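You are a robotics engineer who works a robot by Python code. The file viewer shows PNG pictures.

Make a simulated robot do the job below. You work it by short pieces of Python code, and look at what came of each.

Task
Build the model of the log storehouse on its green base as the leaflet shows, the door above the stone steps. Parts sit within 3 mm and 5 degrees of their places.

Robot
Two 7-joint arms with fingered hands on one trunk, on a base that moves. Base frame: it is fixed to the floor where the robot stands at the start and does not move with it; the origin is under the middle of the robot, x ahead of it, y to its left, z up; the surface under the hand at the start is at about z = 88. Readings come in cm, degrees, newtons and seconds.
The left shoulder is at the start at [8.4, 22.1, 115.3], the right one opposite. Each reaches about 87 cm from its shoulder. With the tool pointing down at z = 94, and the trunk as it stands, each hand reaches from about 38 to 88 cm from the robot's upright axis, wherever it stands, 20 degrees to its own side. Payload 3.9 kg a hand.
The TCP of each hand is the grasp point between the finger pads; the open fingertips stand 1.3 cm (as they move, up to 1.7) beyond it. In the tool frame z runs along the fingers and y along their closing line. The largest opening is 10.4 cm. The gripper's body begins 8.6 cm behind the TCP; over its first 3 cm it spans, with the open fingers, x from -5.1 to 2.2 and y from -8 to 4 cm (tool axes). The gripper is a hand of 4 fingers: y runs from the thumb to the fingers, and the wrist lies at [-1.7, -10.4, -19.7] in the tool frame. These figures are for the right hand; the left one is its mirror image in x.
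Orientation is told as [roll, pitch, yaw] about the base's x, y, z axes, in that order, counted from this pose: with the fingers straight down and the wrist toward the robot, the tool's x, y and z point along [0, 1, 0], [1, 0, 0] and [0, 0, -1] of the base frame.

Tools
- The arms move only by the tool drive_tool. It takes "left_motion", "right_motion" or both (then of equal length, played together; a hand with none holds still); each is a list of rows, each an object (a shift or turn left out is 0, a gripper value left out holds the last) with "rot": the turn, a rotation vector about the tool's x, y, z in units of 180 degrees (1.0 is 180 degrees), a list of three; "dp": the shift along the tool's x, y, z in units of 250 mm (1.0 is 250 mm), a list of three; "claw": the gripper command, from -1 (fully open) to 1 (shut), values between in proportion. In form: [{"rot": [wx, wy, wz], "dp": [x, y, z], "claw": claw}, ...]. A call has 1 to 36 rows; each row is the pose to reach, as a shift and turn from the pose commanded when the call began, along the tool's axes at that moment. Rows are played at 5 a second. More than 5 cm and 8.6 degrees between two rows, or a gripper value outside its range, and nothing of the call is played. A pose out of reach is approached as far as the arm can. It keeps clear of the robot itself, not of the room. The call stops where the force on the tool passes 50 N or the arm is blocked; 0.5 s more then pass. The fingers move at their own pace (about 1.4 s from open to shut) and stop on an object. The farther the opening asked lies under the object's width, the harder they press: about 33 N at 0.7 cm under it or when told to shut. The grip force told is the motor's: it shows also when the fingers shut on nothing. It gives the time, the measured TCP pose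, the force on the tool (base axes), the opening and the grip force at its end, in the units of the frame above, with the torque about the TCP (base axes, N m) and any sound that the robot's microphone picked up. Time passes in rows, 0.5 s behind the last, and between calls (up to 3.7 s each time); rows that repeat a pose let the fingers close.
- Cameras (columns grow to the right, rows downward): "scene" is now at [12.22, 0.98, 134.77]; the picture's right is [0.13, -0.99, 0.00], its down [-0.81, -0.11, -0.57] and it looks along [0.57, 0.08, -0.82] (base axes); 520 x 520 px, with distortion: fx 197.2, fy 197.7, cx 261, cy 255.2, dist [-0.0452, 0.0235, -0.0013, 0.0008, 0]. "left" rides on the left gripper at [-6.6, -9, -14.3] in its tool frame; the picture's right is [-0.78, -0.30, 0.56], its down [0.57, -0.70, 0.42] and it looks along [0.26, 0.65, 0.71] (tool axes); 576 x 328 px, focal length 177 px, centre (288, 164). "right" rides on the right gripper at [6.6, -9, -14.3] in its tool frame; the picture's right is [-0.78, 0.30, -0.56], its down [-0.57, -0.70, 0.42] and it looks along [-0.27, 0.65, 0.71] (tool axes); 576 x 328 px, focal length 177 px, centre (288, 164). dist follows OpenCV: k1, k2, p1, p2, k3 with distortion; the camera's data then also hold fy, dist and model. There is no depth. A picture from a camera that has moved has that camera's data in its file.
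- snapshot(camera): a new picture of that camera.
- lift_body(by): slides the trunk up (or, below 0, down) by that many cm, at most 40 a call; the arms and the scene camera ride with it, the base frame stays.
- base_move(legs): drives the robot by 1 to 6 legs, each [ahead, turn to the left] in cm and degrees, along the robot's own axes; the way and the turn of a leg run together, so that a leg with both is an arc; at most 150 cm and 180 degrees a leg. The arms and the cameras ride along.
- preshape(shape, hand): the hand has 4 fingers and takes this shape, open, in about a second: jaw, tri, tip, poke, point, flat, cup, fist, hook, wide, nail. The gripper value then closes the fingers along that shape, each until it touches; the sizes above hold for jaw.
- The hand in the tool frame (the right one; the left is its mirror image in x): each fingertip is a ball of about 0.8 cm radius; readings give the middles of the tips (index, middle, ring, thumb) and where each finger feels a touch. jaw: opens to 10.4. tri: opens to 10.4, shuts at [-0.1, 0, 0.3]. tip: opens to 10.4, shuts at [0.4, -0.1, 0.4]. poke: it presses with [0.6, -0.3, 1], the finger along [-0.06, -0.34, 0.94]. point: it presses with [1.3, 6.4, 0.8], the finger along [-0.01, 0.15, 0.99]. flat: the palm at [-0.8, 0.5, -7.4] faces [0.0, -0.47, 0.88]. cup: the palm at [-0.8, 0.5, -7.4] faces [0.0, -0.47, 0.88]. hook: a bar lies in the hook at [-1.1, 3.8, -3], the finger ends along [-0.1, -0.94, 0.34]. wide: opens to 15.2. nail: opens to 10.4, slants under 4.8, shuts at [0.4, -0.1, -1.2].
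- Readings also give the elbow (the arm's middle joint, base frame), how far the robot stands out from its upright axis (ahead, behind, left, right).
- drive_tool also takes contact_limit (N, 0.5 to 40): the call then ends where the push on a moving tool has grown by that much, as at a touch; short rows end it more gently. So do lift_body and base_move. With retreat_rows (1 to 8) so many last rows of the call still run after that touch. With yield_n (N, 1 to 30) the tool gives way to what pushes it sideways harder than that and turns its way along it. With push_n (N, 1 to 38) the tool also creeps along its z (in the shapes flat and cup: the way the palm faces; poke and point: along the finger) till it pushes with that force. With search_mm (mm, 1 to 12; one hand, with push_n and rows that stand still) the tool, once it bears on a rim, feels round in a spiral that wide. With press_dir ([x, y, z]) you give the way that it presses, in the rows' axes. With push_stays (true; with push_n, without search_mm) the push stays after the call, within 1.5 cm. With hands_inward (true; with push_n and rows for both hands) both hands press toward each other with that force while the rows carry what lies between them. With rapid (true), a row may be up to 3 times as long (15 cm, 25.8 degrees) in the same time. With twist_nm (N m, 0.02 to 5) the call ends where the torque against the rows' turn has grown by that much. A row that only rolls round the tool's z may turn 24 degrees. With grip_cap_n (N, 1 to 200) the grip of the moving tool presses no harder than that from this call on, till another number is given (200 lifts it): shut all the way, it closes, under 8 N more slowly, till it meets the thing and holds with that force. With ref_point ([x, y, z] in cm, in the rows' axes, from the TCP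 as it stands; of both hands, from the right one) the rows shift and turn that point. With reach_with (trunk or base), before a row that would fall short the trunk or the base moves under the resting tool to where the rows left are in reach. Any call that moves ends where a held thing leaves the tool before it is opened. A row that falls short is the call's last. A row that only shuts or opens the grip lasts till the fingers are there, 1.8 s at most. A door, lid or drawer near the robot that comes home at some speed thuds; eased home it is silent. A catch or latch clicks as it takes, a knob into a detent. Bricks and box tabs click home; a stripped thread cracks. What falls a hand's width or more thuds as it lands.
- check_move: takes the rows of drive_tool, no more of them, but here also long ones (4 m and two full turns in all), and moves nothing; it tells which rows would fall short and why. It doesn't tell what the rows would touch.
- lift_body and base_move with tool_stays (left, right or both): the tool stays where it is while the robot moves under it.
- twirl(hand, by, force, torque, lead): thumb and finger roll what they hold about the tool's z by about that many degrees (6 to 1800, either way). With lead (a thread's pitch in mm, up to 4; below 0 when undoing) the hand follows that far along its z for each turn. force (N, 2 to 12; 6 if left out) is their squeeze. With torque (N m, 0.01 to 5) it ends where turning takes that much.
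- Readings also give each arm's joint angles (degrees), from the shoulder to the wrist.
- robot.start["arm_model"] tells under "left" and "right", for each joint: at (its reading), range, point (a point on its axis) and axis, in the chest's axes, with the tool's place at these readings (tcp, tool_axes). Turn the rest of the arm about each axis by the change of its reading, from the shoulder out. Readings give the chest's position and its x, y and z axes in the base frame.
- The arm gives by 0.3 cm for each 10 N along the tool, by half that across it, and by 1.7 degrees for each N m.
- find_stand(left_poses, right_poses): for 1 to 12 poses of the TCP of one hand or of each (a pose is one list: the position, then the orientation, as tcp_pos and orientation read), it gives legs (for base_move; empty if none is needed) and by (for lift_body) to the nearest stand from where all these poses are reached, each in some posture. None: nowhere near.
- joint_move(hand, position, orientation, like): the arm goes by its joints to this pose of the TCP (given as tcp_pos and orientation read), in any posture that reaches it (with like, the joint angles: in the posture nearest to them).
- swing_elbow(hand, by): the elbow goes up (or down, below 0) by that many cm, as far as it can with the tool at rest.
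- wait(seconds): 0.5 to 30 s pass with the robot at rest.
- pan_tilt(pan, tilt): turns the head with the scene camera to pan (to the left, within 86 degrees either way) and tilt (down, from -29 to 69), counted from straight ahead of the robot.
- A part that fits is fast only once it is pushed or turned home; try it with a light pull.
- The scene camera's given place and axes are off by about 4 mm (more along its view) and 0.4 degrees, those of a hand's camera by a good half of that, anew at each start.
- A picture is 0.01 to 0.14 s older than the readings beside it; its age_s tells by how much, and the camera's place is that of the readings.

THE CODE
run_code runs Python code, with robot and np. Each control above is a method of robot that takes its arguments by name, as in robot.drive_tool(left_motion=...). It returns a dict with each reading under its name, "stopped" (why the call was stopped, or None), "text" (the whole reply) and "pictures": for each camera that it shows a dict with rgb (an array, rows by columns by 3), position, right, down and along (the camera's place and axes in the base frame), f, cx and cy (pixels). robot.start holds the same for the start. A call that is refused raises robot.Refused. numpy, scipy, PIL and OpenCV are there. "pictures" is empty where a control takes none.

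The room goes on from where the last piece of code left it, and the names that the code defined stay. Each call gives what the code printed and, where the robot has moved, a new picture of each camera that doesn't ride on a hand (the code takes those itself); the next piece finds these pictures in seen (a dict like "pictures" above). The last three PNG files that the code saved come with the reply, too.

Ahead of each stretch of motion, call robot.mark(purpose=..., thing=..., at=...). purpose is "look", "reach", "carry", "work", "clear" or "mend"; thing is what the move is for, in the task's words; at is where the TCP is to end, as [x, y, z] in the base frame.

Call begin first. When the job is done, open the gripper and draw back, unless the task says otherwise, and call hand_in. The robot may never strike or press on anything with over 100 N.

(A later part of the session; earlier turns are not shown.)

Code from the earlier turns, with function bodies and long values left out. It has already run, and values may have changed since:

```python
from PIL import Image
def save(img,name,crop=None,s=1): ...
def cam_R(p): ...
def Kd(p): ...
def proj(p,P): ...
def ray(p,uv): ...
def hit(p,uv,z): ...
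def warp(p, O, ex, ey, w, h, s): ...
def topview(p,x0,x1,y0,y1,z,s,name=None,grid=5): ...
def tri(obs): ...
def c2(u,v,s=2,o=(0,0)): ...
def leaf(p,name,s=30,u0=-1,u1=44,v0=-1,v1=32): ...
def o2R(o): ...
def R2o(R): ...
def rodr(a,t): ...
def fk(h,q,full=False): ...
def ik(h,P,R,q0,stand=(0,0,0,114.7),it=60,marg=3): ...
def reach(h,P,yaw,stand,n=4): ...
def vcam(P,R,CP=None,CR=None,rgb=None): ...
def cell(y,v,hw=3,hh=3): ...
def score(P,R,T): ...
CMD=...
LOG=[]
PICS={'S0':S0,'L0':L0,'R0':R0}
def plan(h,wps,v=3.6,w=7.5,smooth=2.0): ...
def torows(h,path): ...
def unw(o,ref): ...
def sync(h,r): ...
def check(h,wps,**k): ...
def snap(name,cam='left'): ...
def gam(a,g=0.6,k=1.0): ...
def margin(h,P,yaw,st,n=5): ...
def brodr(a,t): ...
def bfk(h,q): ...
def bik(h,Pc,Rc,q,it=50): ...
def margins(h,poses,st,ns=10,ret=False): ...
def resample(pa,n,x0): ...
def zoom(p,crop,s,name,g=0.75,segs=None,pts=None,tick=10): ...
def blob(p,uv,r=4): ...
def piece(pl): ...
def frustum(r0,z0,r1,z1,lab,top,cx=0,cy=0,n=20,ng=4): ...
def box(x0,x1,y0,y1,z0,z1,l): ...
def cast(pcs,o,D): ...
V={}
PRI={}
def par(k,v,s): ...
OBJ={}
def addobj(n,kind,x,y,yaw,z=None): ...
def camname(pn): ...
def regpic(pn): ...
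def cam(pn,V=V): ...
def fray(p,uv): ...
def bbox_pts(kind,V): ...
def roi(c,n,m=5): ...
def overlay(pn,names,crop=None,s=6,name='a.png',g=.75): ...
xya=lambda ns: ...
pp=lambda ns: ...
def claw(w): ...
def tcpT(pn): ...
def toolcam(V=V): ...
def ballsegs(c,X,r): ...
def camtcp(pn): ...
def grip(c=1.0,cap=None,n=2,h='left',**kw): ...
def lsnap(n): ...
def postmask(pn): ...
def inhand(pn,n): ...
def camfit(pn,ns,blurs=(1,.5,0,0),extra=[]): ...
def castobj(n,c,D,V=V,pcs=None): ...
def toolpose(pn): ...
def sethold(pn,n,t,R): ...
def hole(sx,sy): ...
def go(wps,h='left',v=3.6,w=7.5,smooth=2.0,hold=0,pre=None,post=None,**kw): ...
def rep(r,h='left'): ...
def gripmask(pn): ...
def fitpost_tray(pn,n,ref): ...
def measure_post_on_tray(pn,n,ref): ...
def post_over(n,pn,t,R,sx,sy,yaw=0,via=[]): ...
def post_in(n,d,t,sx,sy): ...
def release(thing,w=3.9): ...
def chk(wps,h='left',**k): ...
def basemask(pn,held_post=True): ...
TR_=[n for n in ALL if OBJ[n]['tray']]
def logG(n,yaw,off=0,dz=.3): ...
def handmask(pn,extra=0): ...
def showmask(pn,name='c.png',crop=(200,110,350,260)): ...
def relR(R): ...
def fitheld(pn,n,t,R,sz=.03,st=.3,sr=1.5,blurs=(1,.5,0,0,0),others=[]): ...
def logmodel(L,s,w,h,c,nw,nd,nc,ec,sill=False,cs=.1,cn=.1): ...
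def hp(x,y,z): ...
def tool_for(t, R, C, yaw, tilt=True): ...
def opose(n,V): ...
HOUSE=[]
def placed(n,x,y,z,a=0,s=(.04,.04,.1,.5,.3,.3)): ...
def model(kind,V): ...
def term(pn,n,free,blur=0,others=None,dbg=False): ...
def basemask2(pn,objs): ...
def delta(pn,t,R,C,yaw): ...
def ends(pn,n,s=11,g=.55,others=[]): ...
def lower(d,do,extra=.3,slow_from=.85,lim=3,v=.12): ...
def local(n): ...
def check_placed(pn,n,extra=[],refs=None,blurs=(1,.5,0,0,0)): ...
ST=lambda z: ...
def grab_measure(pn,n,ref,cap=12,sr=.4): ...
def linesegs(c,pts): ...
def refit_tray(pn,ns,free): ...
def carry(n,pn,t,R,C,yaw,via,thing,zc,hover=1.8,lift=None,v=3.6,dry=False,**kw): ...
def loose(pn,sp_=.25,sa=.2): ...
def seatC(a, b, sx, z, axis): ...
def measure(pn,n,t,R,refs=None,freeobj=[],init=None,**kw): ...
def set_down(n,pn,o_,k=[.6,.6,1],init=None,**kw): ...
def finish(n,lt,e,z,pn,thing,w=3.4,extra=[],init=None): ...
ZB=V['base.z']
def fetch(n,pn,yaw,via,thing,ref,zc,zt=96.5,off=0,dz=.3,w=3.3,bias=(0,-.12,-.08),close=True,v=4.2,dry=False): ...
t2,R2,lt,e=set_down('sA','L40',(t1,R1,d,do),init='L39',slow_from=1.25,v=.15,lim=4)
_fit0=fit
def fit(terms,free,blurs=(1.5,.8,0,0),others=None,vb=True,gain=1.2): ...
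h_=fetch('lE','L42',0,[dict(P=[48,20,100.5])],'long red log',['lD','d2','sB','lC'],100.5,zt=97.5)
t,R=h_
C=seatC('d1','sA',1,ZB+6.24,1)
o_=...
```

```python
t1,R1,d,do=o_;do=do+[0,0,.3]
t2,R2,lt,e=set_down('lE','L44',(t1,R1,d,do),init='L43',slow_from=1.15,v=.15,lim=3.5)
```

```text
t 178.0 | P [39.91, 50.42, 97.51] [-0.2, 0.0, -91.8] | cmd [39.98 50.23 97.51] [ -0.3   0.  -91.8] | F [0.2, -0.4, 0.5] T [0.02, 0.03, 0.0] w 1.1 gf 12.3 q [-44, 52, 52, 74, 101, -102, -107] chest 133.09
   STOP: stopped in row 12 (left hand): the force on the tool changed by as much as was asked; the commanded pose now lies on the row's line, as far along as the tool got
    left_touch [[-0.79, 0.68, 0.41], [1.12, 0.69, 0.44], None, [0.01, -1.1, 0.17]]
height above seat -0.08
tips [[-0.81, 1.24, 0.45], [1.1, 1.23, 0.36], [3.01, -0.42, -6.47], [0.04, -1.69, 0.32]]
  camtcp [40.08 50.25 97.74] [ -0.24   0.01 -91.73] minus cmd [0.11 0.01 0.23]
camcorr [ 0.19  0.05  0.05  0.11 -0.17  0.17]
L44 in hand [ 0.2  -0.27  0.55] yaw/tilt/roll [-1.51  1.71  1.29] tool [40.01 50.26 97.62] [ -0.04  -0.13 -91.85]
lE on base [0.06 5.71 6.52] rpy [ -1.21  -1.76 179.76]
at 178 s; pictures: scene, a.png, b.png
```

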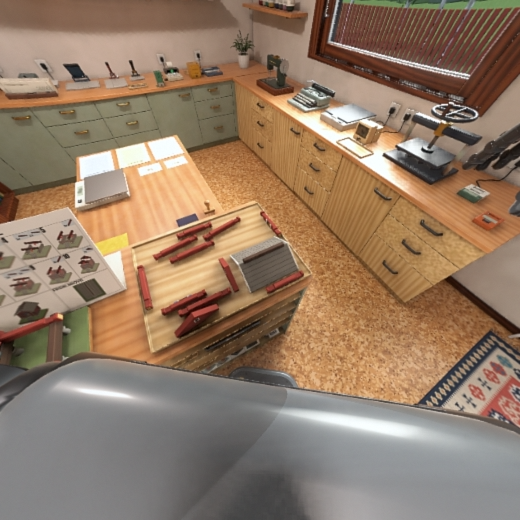

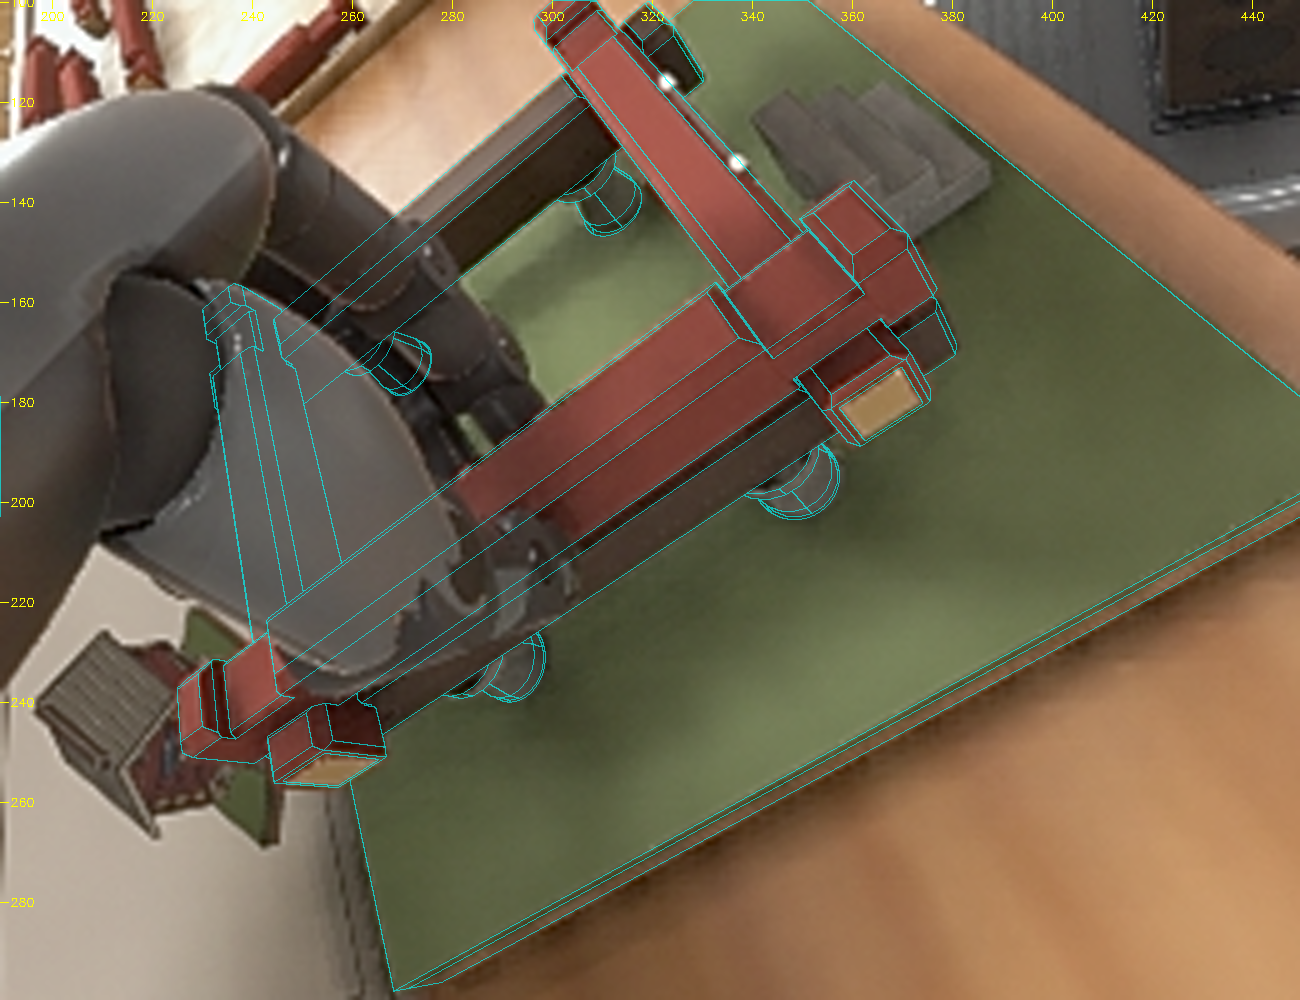

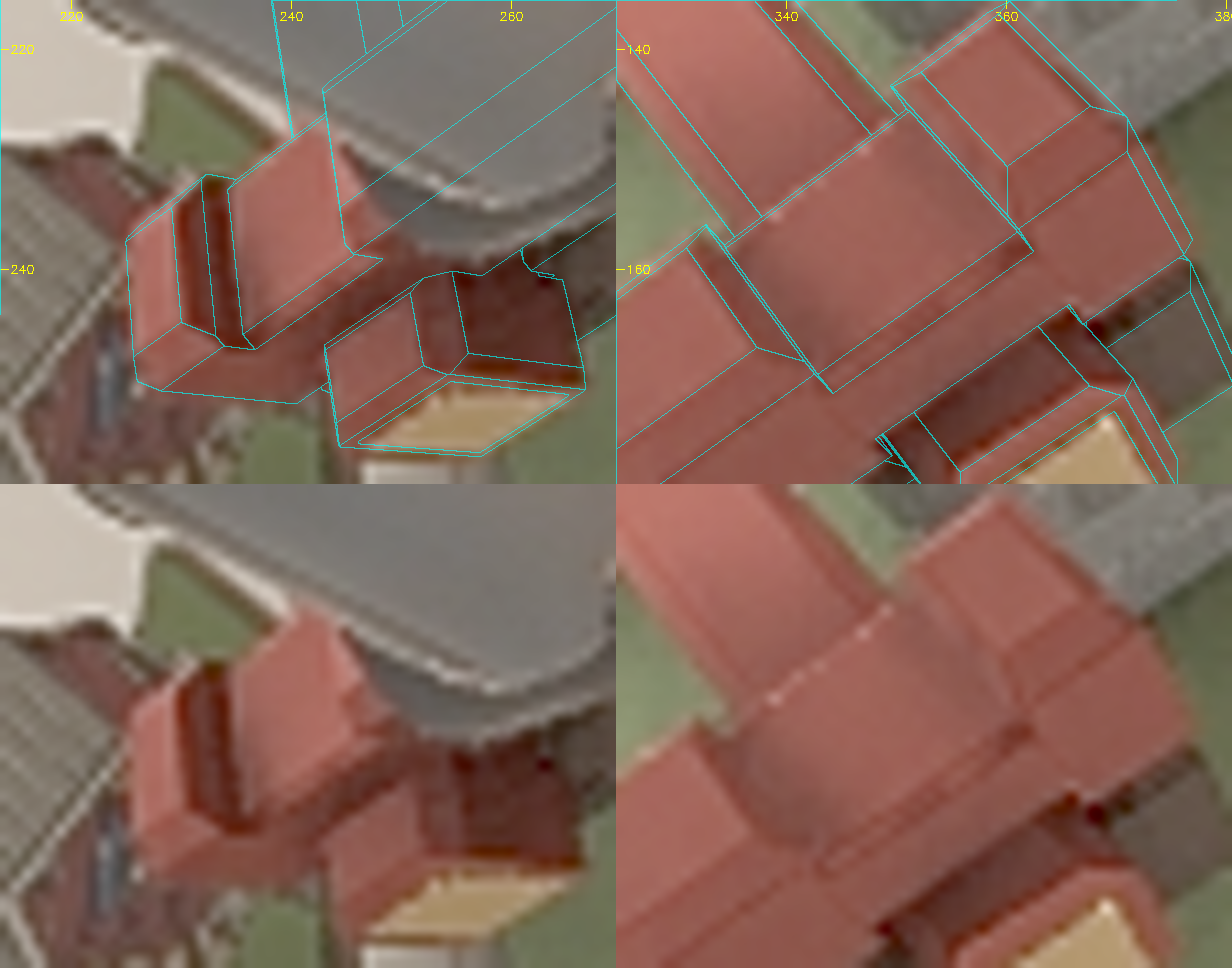

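```python
Pt,Rt=toolpose('L44');R_,t_=opose('lE',V);dd=C-t_;print(dd)
Ps=CMD['left']['P']+dd
r=go([dict(P=CMD['left']['P']+dd*[1,1,0],v=.15),dict(P=Ps+[0,0,-.3],v=.12)],smooth=1,contact_limit=3.5)
lsnap('L45');t2,R2=measure('L45','lE',t1,R1,sz=.05,st=.7,sr=.7,init='L44');lt,e=local('lE')
overlay('L45',['base']+HOUSE+['lE'],(190,100,450,300),5,'a.png');Image.fromarray(ends('L45','lE',others=HOUSE)).save('b.png')
```

```text
[-0.04 -0.21 -0.28]
t 180.0 | P [39.94, 50.23, 97.31] [-0.2, 0.0, -91.8] | cmd [39.97 50.22 97.51] [ -0.3   0.  -91.8] | F [-0.3, 0.7, 0.7] T [0.0, -0.02, 0.01] w 1.09 gf 12.1 q [-44, 52, 52, 75, 101, -101, -107] chest 133.09
   STOP: stopped in row 8 (left hand): the force on the tool changed by as much as was asked; the commanded pose now lies on the row's line, as far along as the tool got
    left_touch [[-0.77, 0.71, 0.43], [1.07, 0.68, 0.43], None, [-0.07, -1.12, 0.31]]
  camtcp [40.07 49.99 97.3 ] [ -0.23  -0.09 -91.82] minus cmd [ 0.09 -0.23 -0.22]
camcorr [ 0.12 -0.06 -0.05 -0.06 -0.12  0.08]
L45 in hand [ 0.23 -0.27  0.55] yaw/tilt/roll [-1.87 -0.33  1.24] tool [39.97 50.02 97.31] [ -0.08  -0.09 -91.79]
lE on base [0.05 5.47 6.21] rpy [  -1.15    0.25 -179.82]
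at 180 s; pictures: scene, a.png, b.png
```

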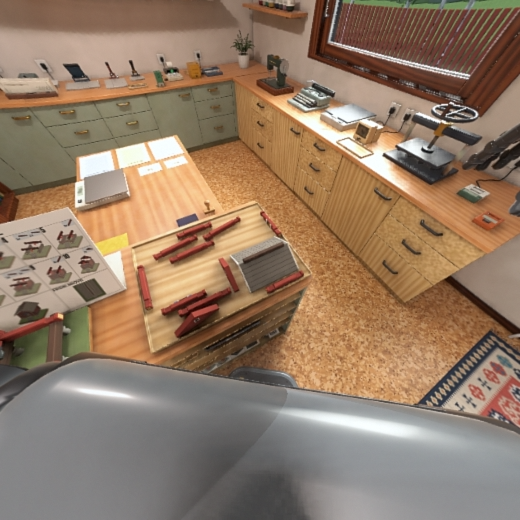

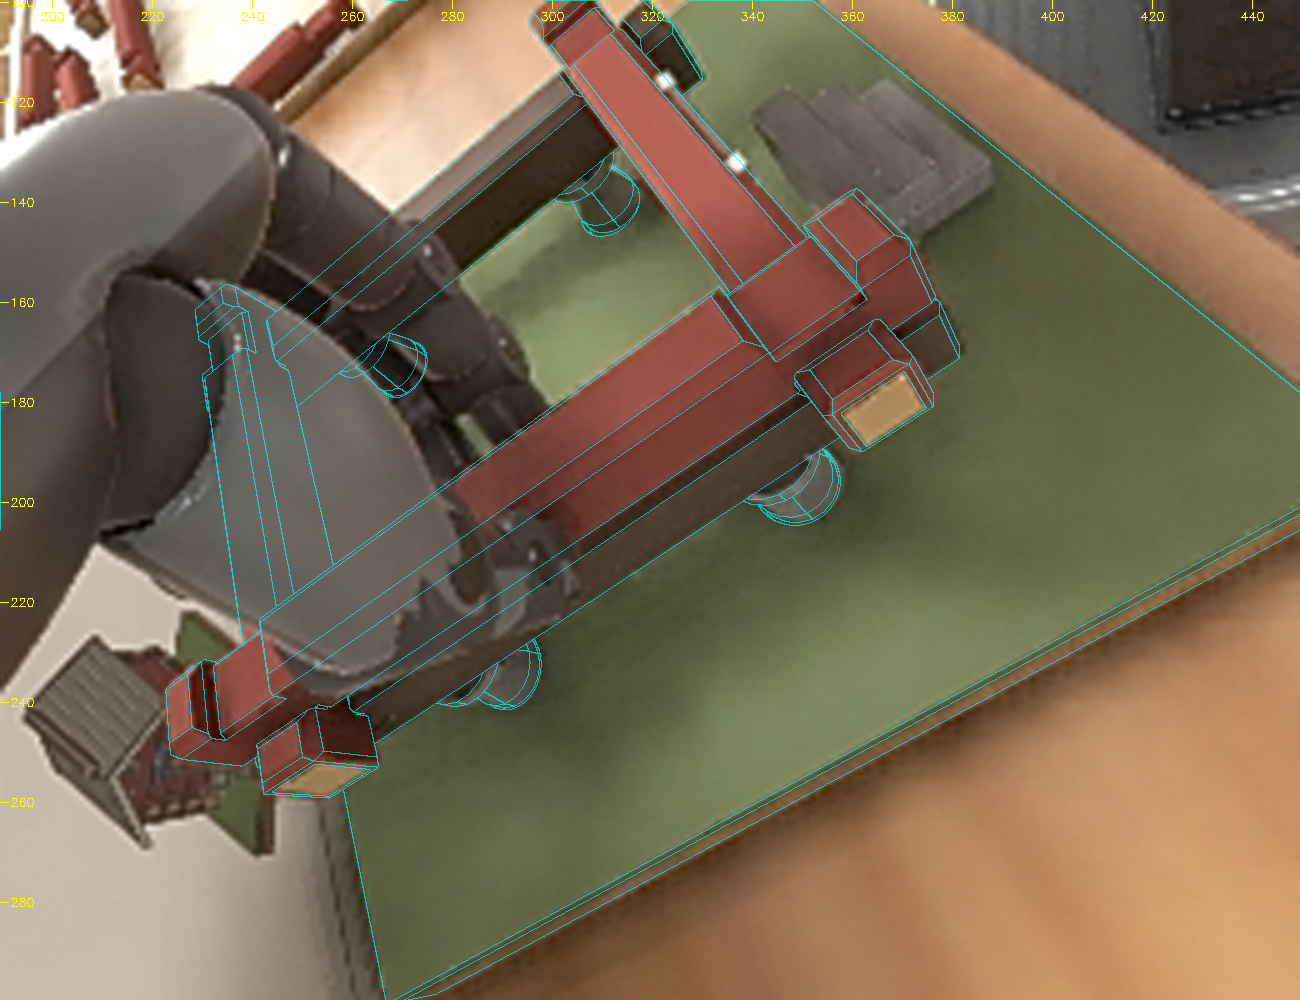

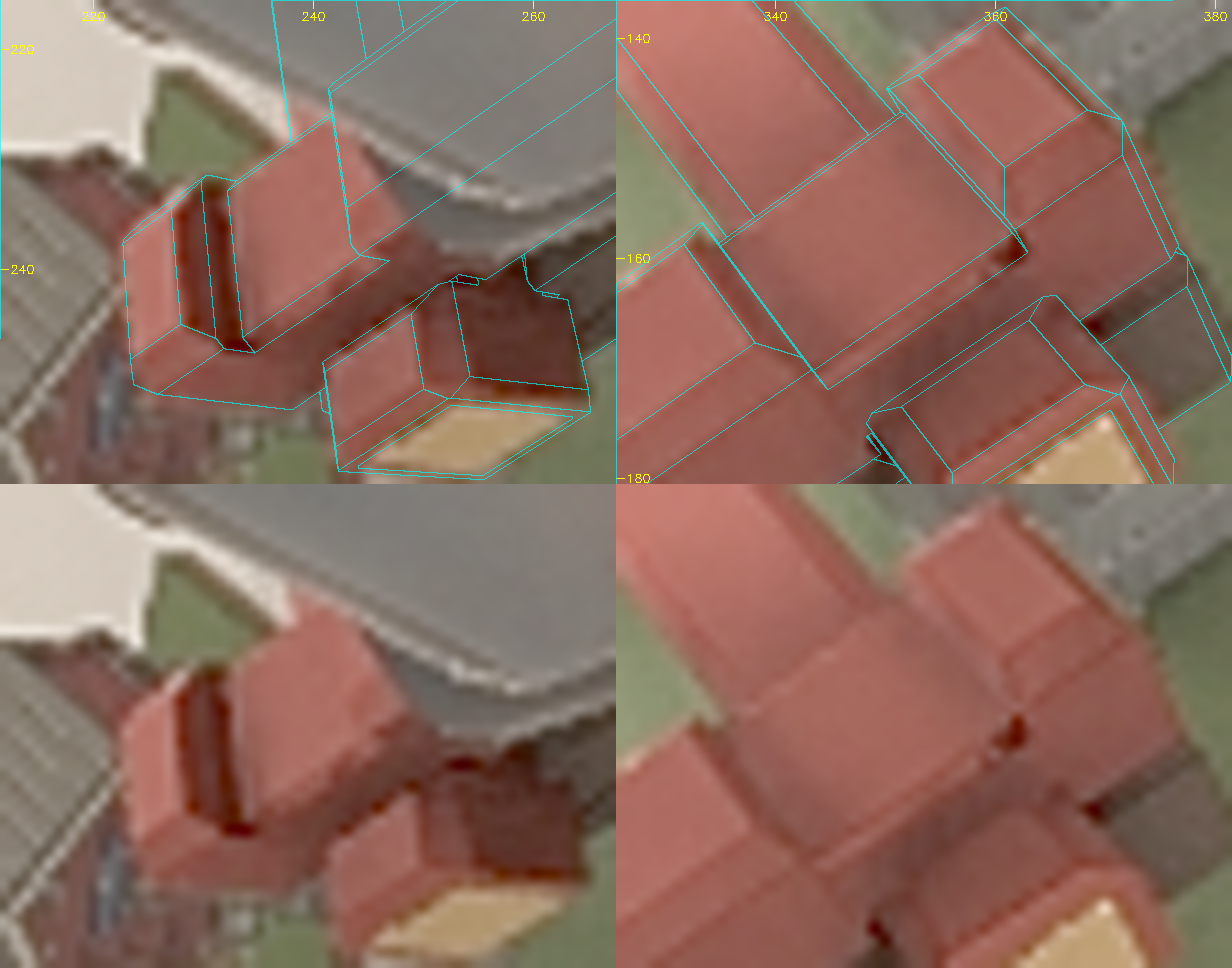

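```python
import re
CMD['left']['P']=np.array([39.94,50.04,97.3])
def go(wps,h='left',v=3.6,w=7.5,smooth=2.0,hold=0,post=None,**kw):
    path=plan(h,wps,v,w,smooth)
    if hold:path=np.r_[path,np.repeat(path[-1:],hold,0)]
    if post is not None:path=np.r_[path,[np.r_[path[-1,:6],c] for c in post]]
    for pa in np.array_split(path,int(np.ceil(len(path)/36))):
        x0=np.r_[CMD[h]['P'],CMD[h]['o'],CMD[h]['c']]
        r=robot.drive_tool(**{h+'_motion':torows(h,pa)},**kw);m=np.array(r[h+'_tcp_pos']);x=pa[-1]
        if r['stopped']:
            mm=re.search(r'row (\d+)',r['stopped']);k=int(mm.group(1)) if mm else len(pa)
            X=resample(pa,len(pa)*30,x0)[max(0,(k-4)*30):k*30];x=X[np.linalg.norm((X[:,:3]-m)*[.3,.3,1],axis=1).argmin()]
        CMD[h].update(P=x[:3].copy(),o=x[3:6].copy(),c=float(x[6]));off=m-x[:3]
        LOG.append((h,CMD[h]['P'].copy(),CMD[h]['o'].copy(),{k:v for k,v in r.items() if k!='pictures'}))
        if np.linalg.norm(off)>0.8:print('  !! OFF',off,r['text'][-400:]);sync(h,r);break
        if r['stopped']:break
    rep(r,h);return r
def finish(n,lt,e,z,pn,thing,w=3.4,init=None):
    a=e[2]-180*np.round((e[2]-(90 if OBJ[n]['kind'] in('short','gable') else 0))/180)
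    placed(n,lt[0],lt[1],z,a,s=(.07,.07,.1,.3,.4,.5));r=release(thing,w);lsnap(pn);loose(pn,.12,.12)
    if init:
        for i in range(6):V['%s.%d'%(pn,i)]=V['%s.%d'%(init,i)]
    check_placed(pn,n,[],blurs=(.7,.3,0,0));overlay(pn,['base']+HOUSE,(190,100,450,300),5,'c.png')
    for k in 'rp':V[n+'.'+k]=0
    V[n+'.z']=z
finish('lE',lt,e,6.23,'L46','long red log',init='L45')
h_=fetch('lB','L47',0,[dict(P=[47,20,101.5],o=[0,0,-45])],'long red log',['lC','sB','lD'],101.5,zt=97.5)
```

```text
t 181.5 | P [39.95, 50.24, 97.28] [-0.2, 0.0, -91.8] | cmd [39.94 50.04 97.3 ] [ -0.3   0.  -91.8] | F [-0.04, -0.36, 0.43] T [0.01, -0.01, -0.01] w 3.15 gf 0.0 q [-44, 52, 52, 75, 101, -101, -107] chest 133.1
  camtcp [40.09 50.   97.27] [ -0.26  -0.09 -91.84] minus cmd [ 0.15 -0.04 -0.03]
lE on base [0.05 5.49 6.23] rpy [0.19 0.02 0.1 ]
OK [61.37  1.06 90.39] 6.0638762152090235
t 187.6 | P [61.44, 1.31, 90.44] [0.0, -0.1, 6.2] | cmd [61.37  1.06 90.39] [0.  0.  6.1] | F [0.12, 0.13, 0.22] T [-0.01, -0.01, 0.02] w 1.19 gf 12.0 q [3, 28, -10, 96, -2, -73, 59] chest 132.89
    left_touch [[-0.79, 0.88, 0.41], [1.16, 0.93, 0.43], None, [0.11, -0.96, 0.33]]
elbow [23.46, 22.75, 107.47] tips [[-0.82, 1.4, 0.37], [1.16, 1.37, 0.39], [2.98, -0.64, -5.73], [0.14, -1.49, 0.34]]
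  camtcp [61.49  1.28 90.44] [-0.42  0.02  6.15] minus cmd [0.12 0.22 0.04]
L47 in hand [ 0.18 -0.06  0.63] yaw/tilt/roll [ 0.15 -0.41  0.21] tool [61.52  1.24 90.46] [-0.36  0.05  6.22]
at 188 s; pictures: scene, c.png, a.png
```

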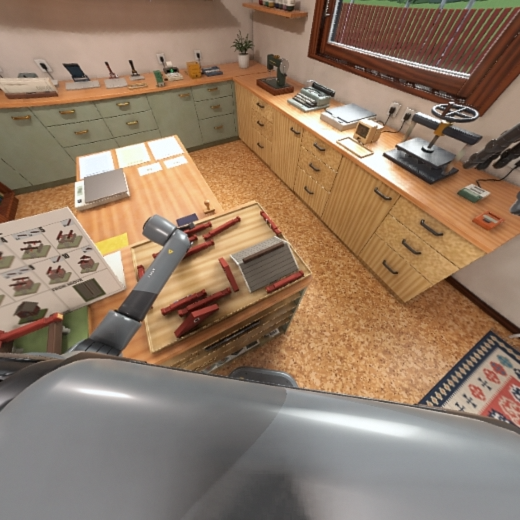

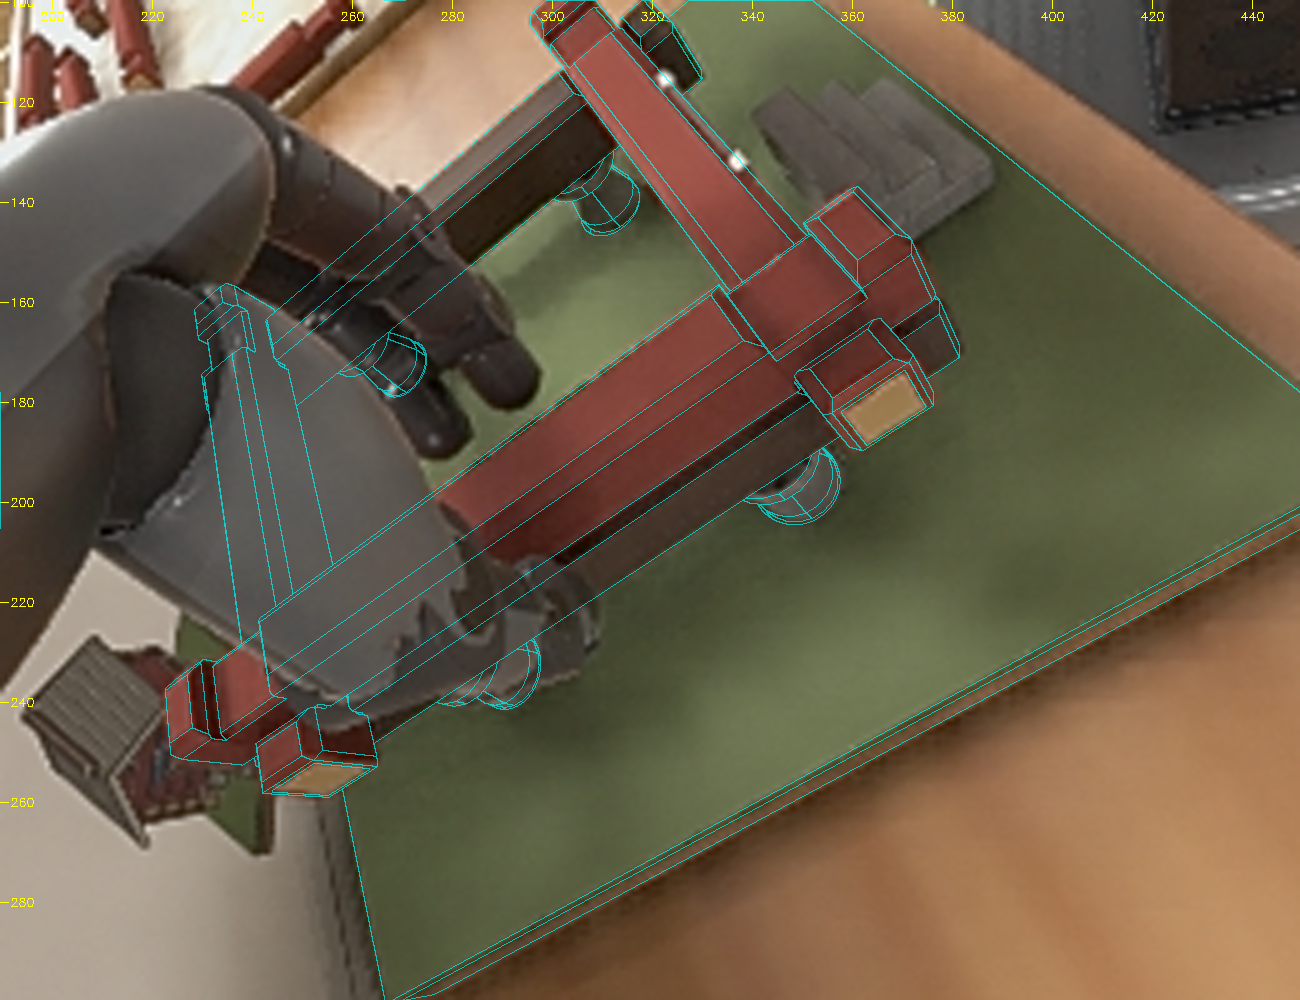

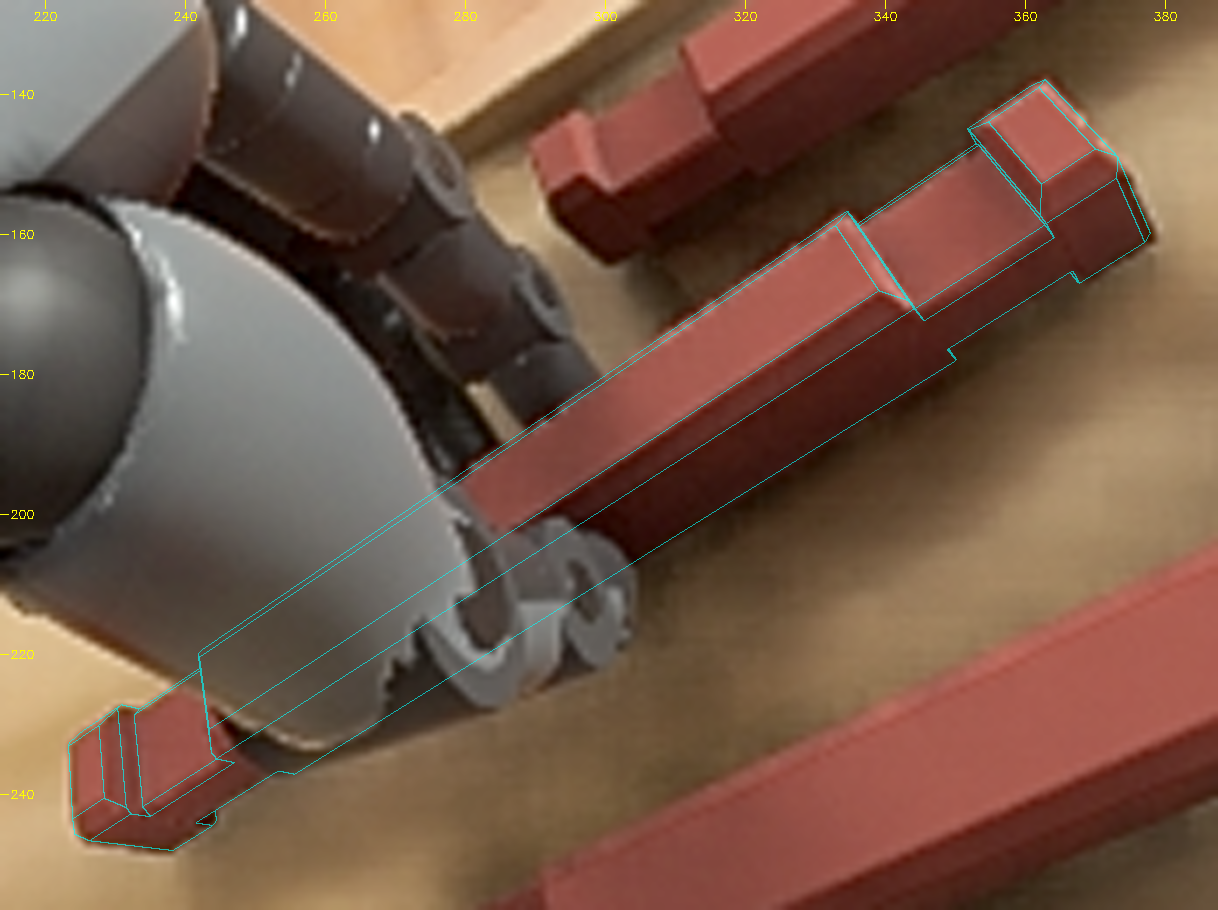

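```python
A_=[];b_=[]
for n,p in PICS.items():
    if n[0]=='L' and 'read' in p and int(n[1:])>=3:
        Pa,Ra=camtcp(n);A_.append(np.c_[Ra,np.eye(3)]);b_.append(Pa-p['read']['left_tcp_pos'])
A_=np.vstack(A_);b_=np.concatenate(b_);XB=np.linalg.solve(A_.T@A_+.5*np.eye(6),A_.T@b_);print(XB,np.std(b_-A_@XB))
def loose(pn,sp_=.07,sa=.1):
    regpic(pn);p=PICS[pn];Pa,Ra=camtcp(pn);e=Pa-p['read']['left_tcp_pos']-np.c_[Ra,np.eye(3)]@XB;m=cam_R(p)@(-e/2)
    for i in range(6):PRI['%s.%d'%(pn,i)]=(m[i],min(sp_,.07)) if i<3 else (0,min(sa,.1))
t,R=h_;C=seatC('d1','sA',-1,ZB+6.23,1)
o_=carry('lB','L48',t,R,C,-90,[dict(P=[47,14,100],o=[0,0,-50])],'long red log onto the right wall',101.3,hover=1.25,lift=96,v=4.2)
Image.fromarray(ends('L48','lB',others=HOUSE)).save('b.png')
```

```text
[ 0.07  0.09 -0.   -0.03 -0.14  0.  ] 0.0826930129618062
notches [33.17 39.26] [47.15 39.36] span 13.98 z 95.59
OK
t 191.9 | P [40.01, 39.28, 98.62] [-0.5, -0.2, -89.6] | cmd [39.99 39.25 98.66] [ -0.4   0.  -90. ] | F [0.1, 0.2, 0.0] T [0.03, -0.01, -0.01] w 1.04 gf 12.8 q [-49, 43, 51, 102, 102, -94, -88] chest 133.12
    left_touch [[-0.78, 0.89, 0.44], [1.06, 0.94, 0.4], None, [0.01, -0.91, 0.36]]
elbow [7.42, 41.69, 121.16] tips [[-0.82, 1.4, 0.37], [1.16, 1.37, 0.39], [3.04, -0.42, -6.39], [0.01, -1.44, 0.32]]
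  camtcp [39.97 39.14 98.64] [ -0.54  -0.25 -89.63] minus cmd [-0.02 -0.1  -0.03]
camcorr [-0.08 -0.02 -0.01 -0.2  -0.03 -0.03]
L48 in hand [ 0.17 -0.13  0.64] yaw/tilt/roll [-1.12 -0.45  0.4 ] tool [40.06 39.16 98.68] [ -0.47  -0.12 -89.48]
delta [-0.07  0.02 -1.27] dori [ 0.02  0.12 -1.74]
at 192 s; pictures: scene, a.png, b.png
```

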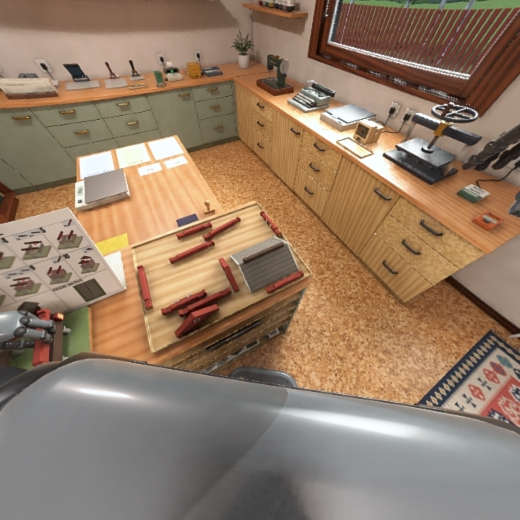

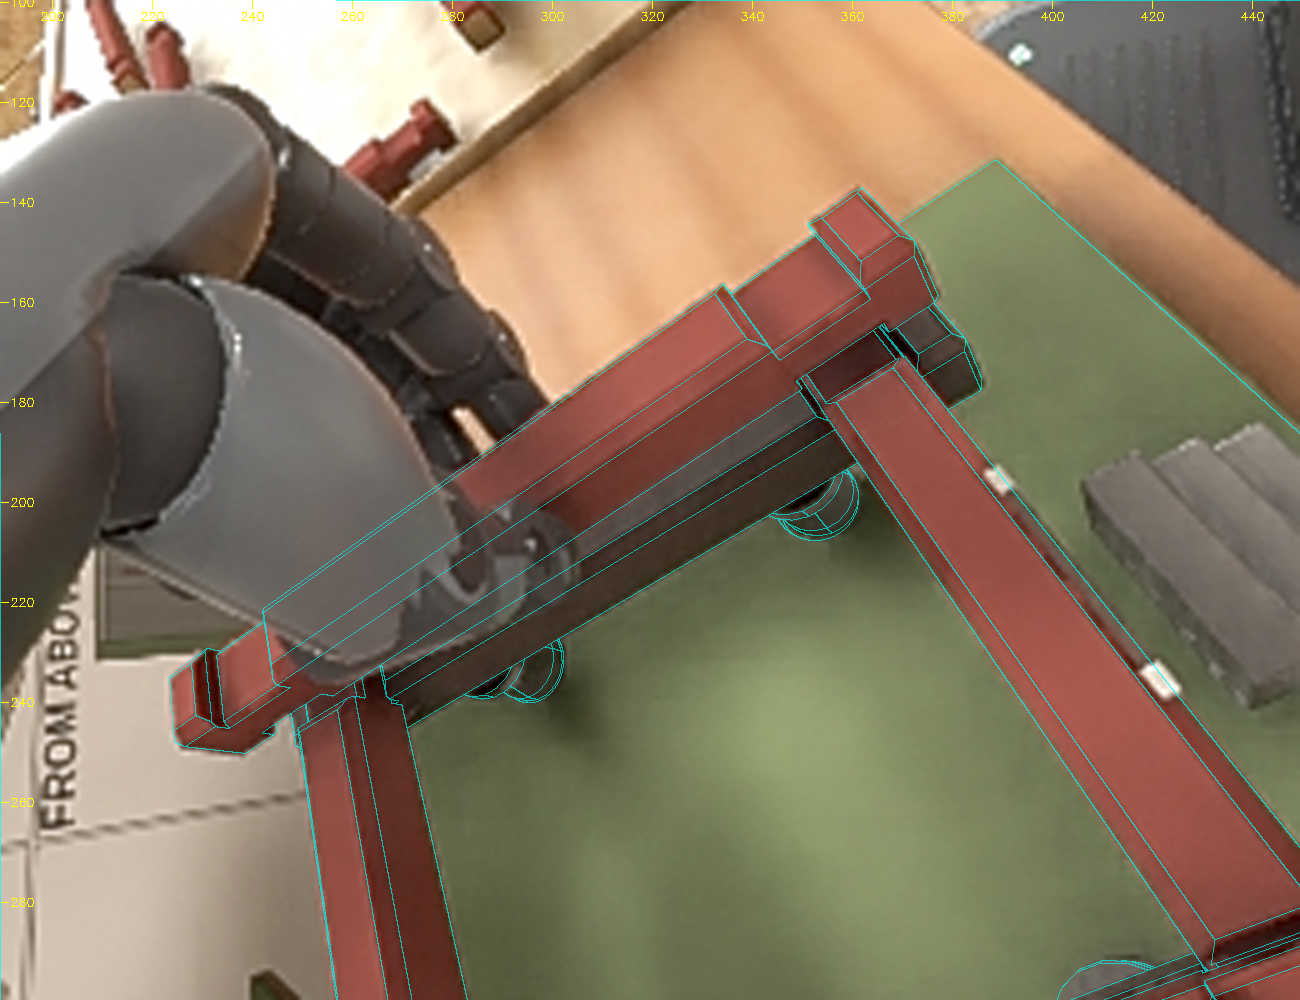

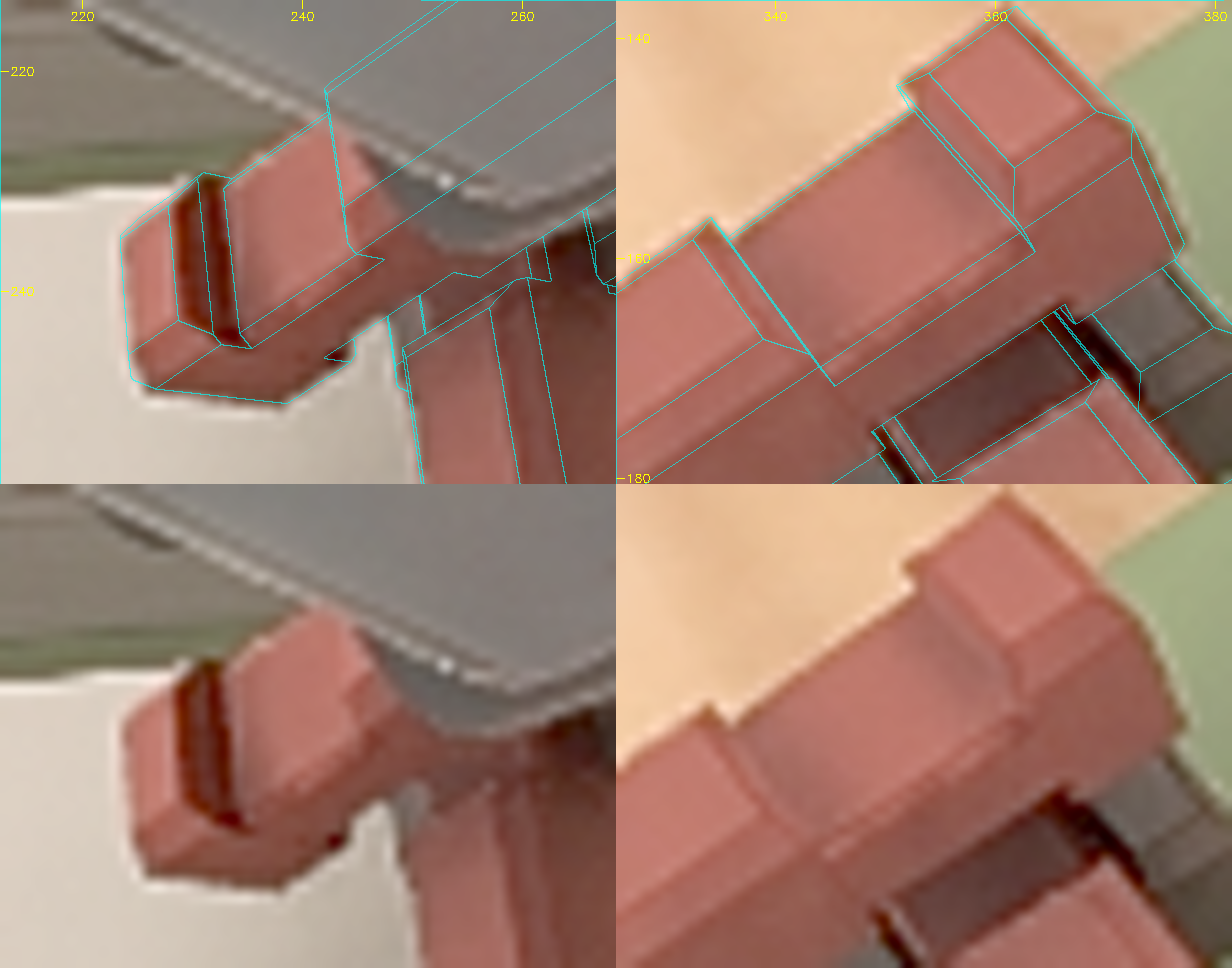

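```python
import inspect
t1,R1,d,do=o_
do=np.array(do);do[2]+=.3
robot.mark(purpose='carry',thing='long red log',at=(CMD['left']['P']+d).tolist())
t2,R2,lt,e=set_down('lB','L49',(t1,R1,d,do),init='L48',slow_from=.7,v=.15,lim=3.5)
print(lt,e)
```

```text
t 194.8 | P [39.99, 39.36, 97.5] [-0.2, 0.0, -91.4] | cmd [39.92 39.27 97.5 ] [ -0.4   0.1 -91.4] | F [0.5, 0.1, 0.4] T [-0.01, 0.01, 0.0] w 0.99 gf 12.2 q [-48, 43, 50, 101, 101, -94, -90] chest 133.12
   STOP: stopped in row 12 (left hand): the force on the tool changed by as much as was asked; the commanded pose now lies on the row's line, as far along as the tool got
    left_touch [[-0.86, 0.89, 0.37], [1.1, 0.88, 0.36], None, [-0.05, -0.84, 0.23]]
height above seat 0.1
tips [[-0.82, 1.4, 0.37], [1.16, 1.37, 0.39], [3.04, -0.42, -6.39], [0.01, -1.44, 0.32]]
  camtcp [39.97 39.08 97.38] [ -0.36   0.06 -91.34] minus cmd [ 0.05 -0.19 -0.12]
camcorr [-0.06 -0.   -0.06 -0.17  0.07 -0.  ]
L49 in hand [ 0.15 -0.11  0.67] yaw/tilt/roll [-1.24 -0.58  1.26] tool [40.02 39.16 97.43] [ -0.36   0.24 -91.27]
lB on base [ 0.03 -5.54  6.21] rpy [  -1.49    0.22 -179.93]
[ 0.03 -5.54  6.21] [  -1.49    0.22 -179.93]
at 195 s; pictures: scene, a.png, b.png
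```

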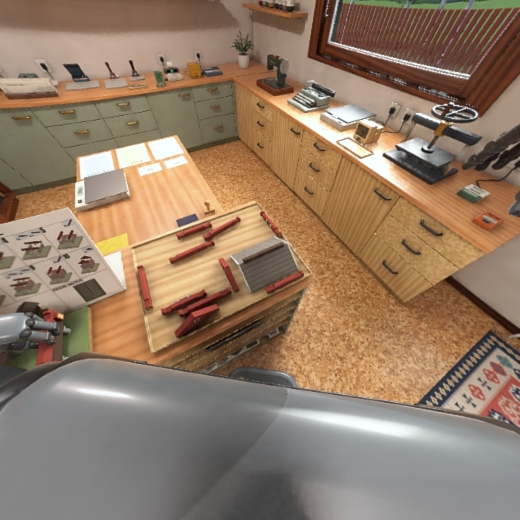

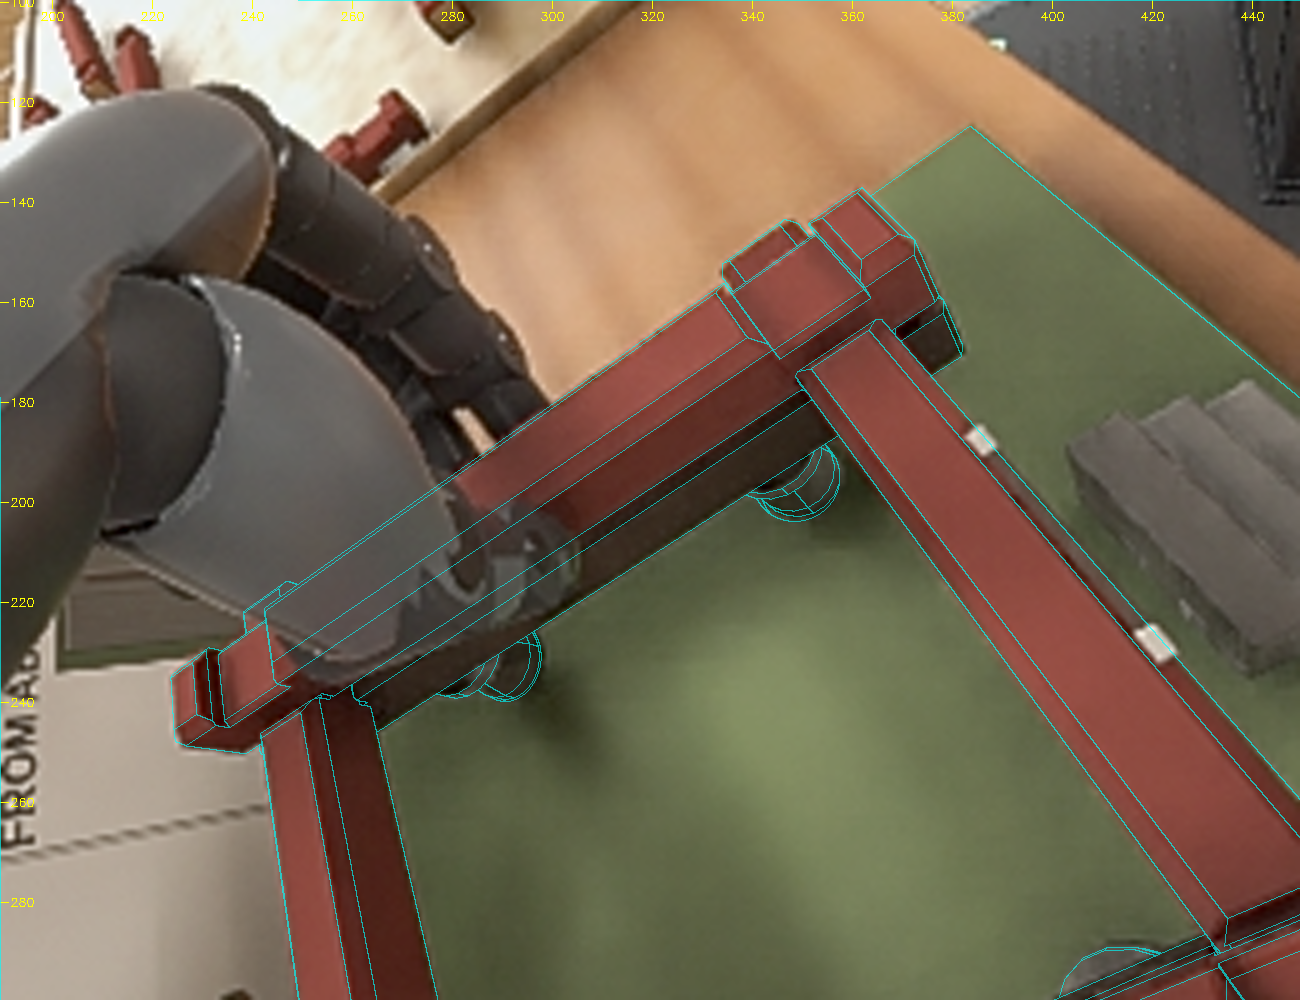

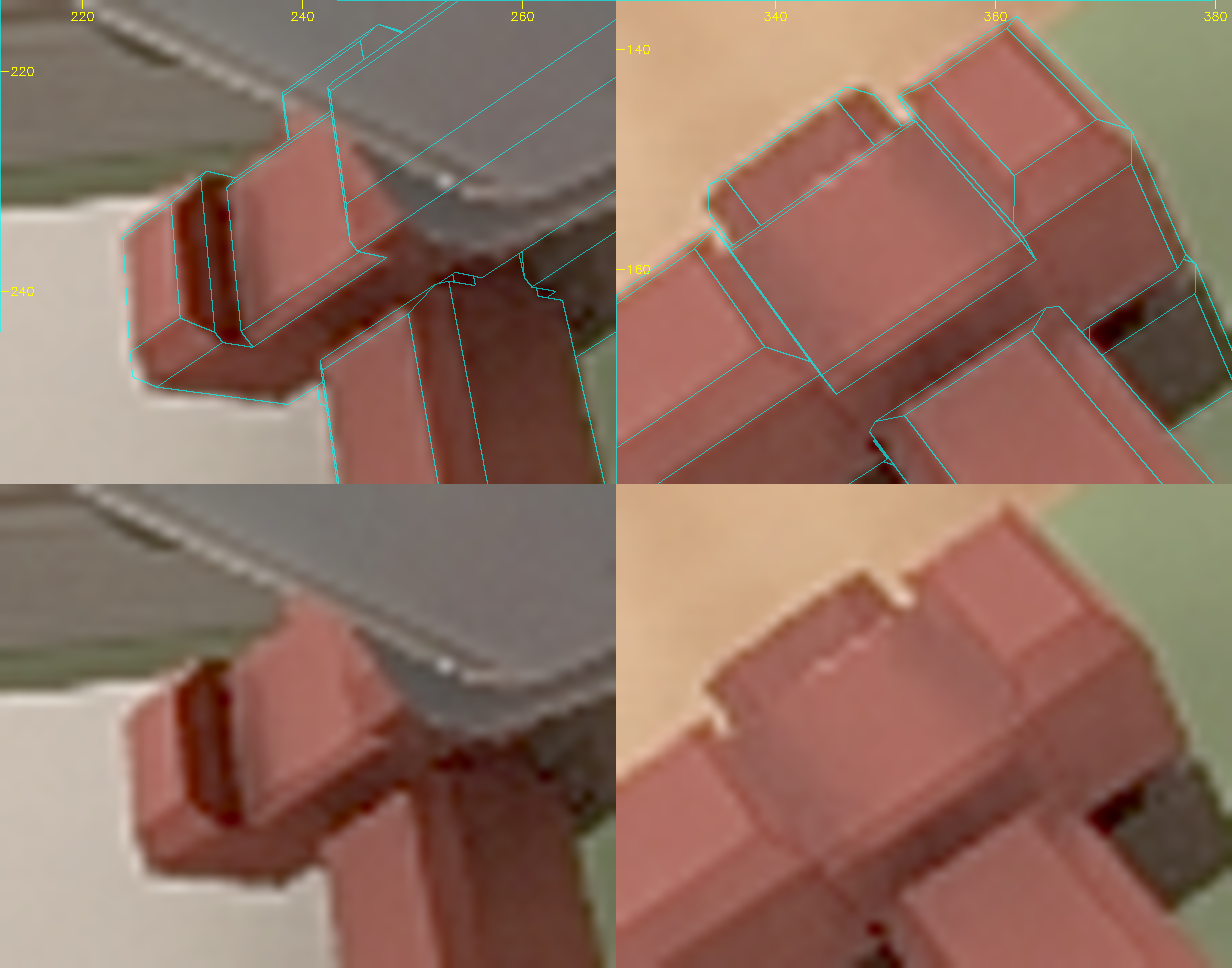

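```python
finish('lB',lt,e,6.23,'L50','long red log',init='L49')
print(HOUSE,TR_)
for n in HOUSE: print(n,*local(n))
```

```text
t 196.3 | P [40.0, 39.37, 97.45] [-0.2, 0.1, -91.4] | cmd [39.92 39.27 97.5 ] [ -0.4   0.1 -91.4] | F [-0.12, -0.27, 0.42] T [-0.01, 0.04, -0.04] w 3.45 gf 0.0 q [-48, 43, 50, 101, 100, -94, -90] chest 133.12
  camtcp [39.98 39.11 97.33] [ -0.37   0.08 -91.34] minus cmd [ 0.06 -0.16 -0.16]
lB on base [ 0.02 -5.53  6.22] rpy [ 0.34 -0.22  0.06]
['p1', 'p2', 'p3', 'p4', 'sill1', 'sill2', 'd1', 'sA', 'lE', 'lB'] ['lA', 'lC', 'lD', 'lF', 'sB', 'd2', 'd3', 'sC', 'g1', 'g2']
p1 on base [4.5  5.5  2.65] rpy [0. 0. 0.]
p1 [4.5  5.5  2.65] [0. 0. 0.]
p2 on base [ 4.5  -5.5   2.65] rpy [0. 0. 0.]
p2 [ 4.5  -5.5   2.65] [0. 0. 0.]
p3 on base [-4.52  5.49  2.65] rpy [0. 0. 0.]
p3 [-4.52  5.49  2.65] [0. 0. 0.]
p4 on base [-4.58 -5.53  2.65] rpy [0. 0. 0.]
p4 [-4.58 -5.53  2.65] [0. 0. 0.]
sill1 on base [0.03 5.51 3.84] rpy [0.  0.  0.5]
sill1 [0.03 5.51 3.84] [0.  0.  0.5]
sill2 on base [-0.02 -5.51  3.84] rpy [0.  0.  0.4]
sill2 [-0.02 -5.51  3.84] [0.  0.  0.4]
d1 on base [-6.98 -0.06  5.04] rpy [ 0.   0.  90.1]
d1 [-6.98 -0.06  5.04] [ 0.   0.  90.1]
sA on base [7.02 0.06 5.04] rpy [ 0.   0.  89.9]
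sA [7.02 0.06 5.04] [ 0.   0.  89.9]
lE on base [0.05 5.49 6.23] rpy [0.  0.  0.1]
lE [0.05 5.49 6.23] [0.  0.  0.1]
lB on base [ 0.02 -5.53  6.23] rpy [0.   0.   0.06]
lB [ 0.02 -5.53  6.23] [0.   0.   0.06]
at 196 s; pictures: scene, c.png
```

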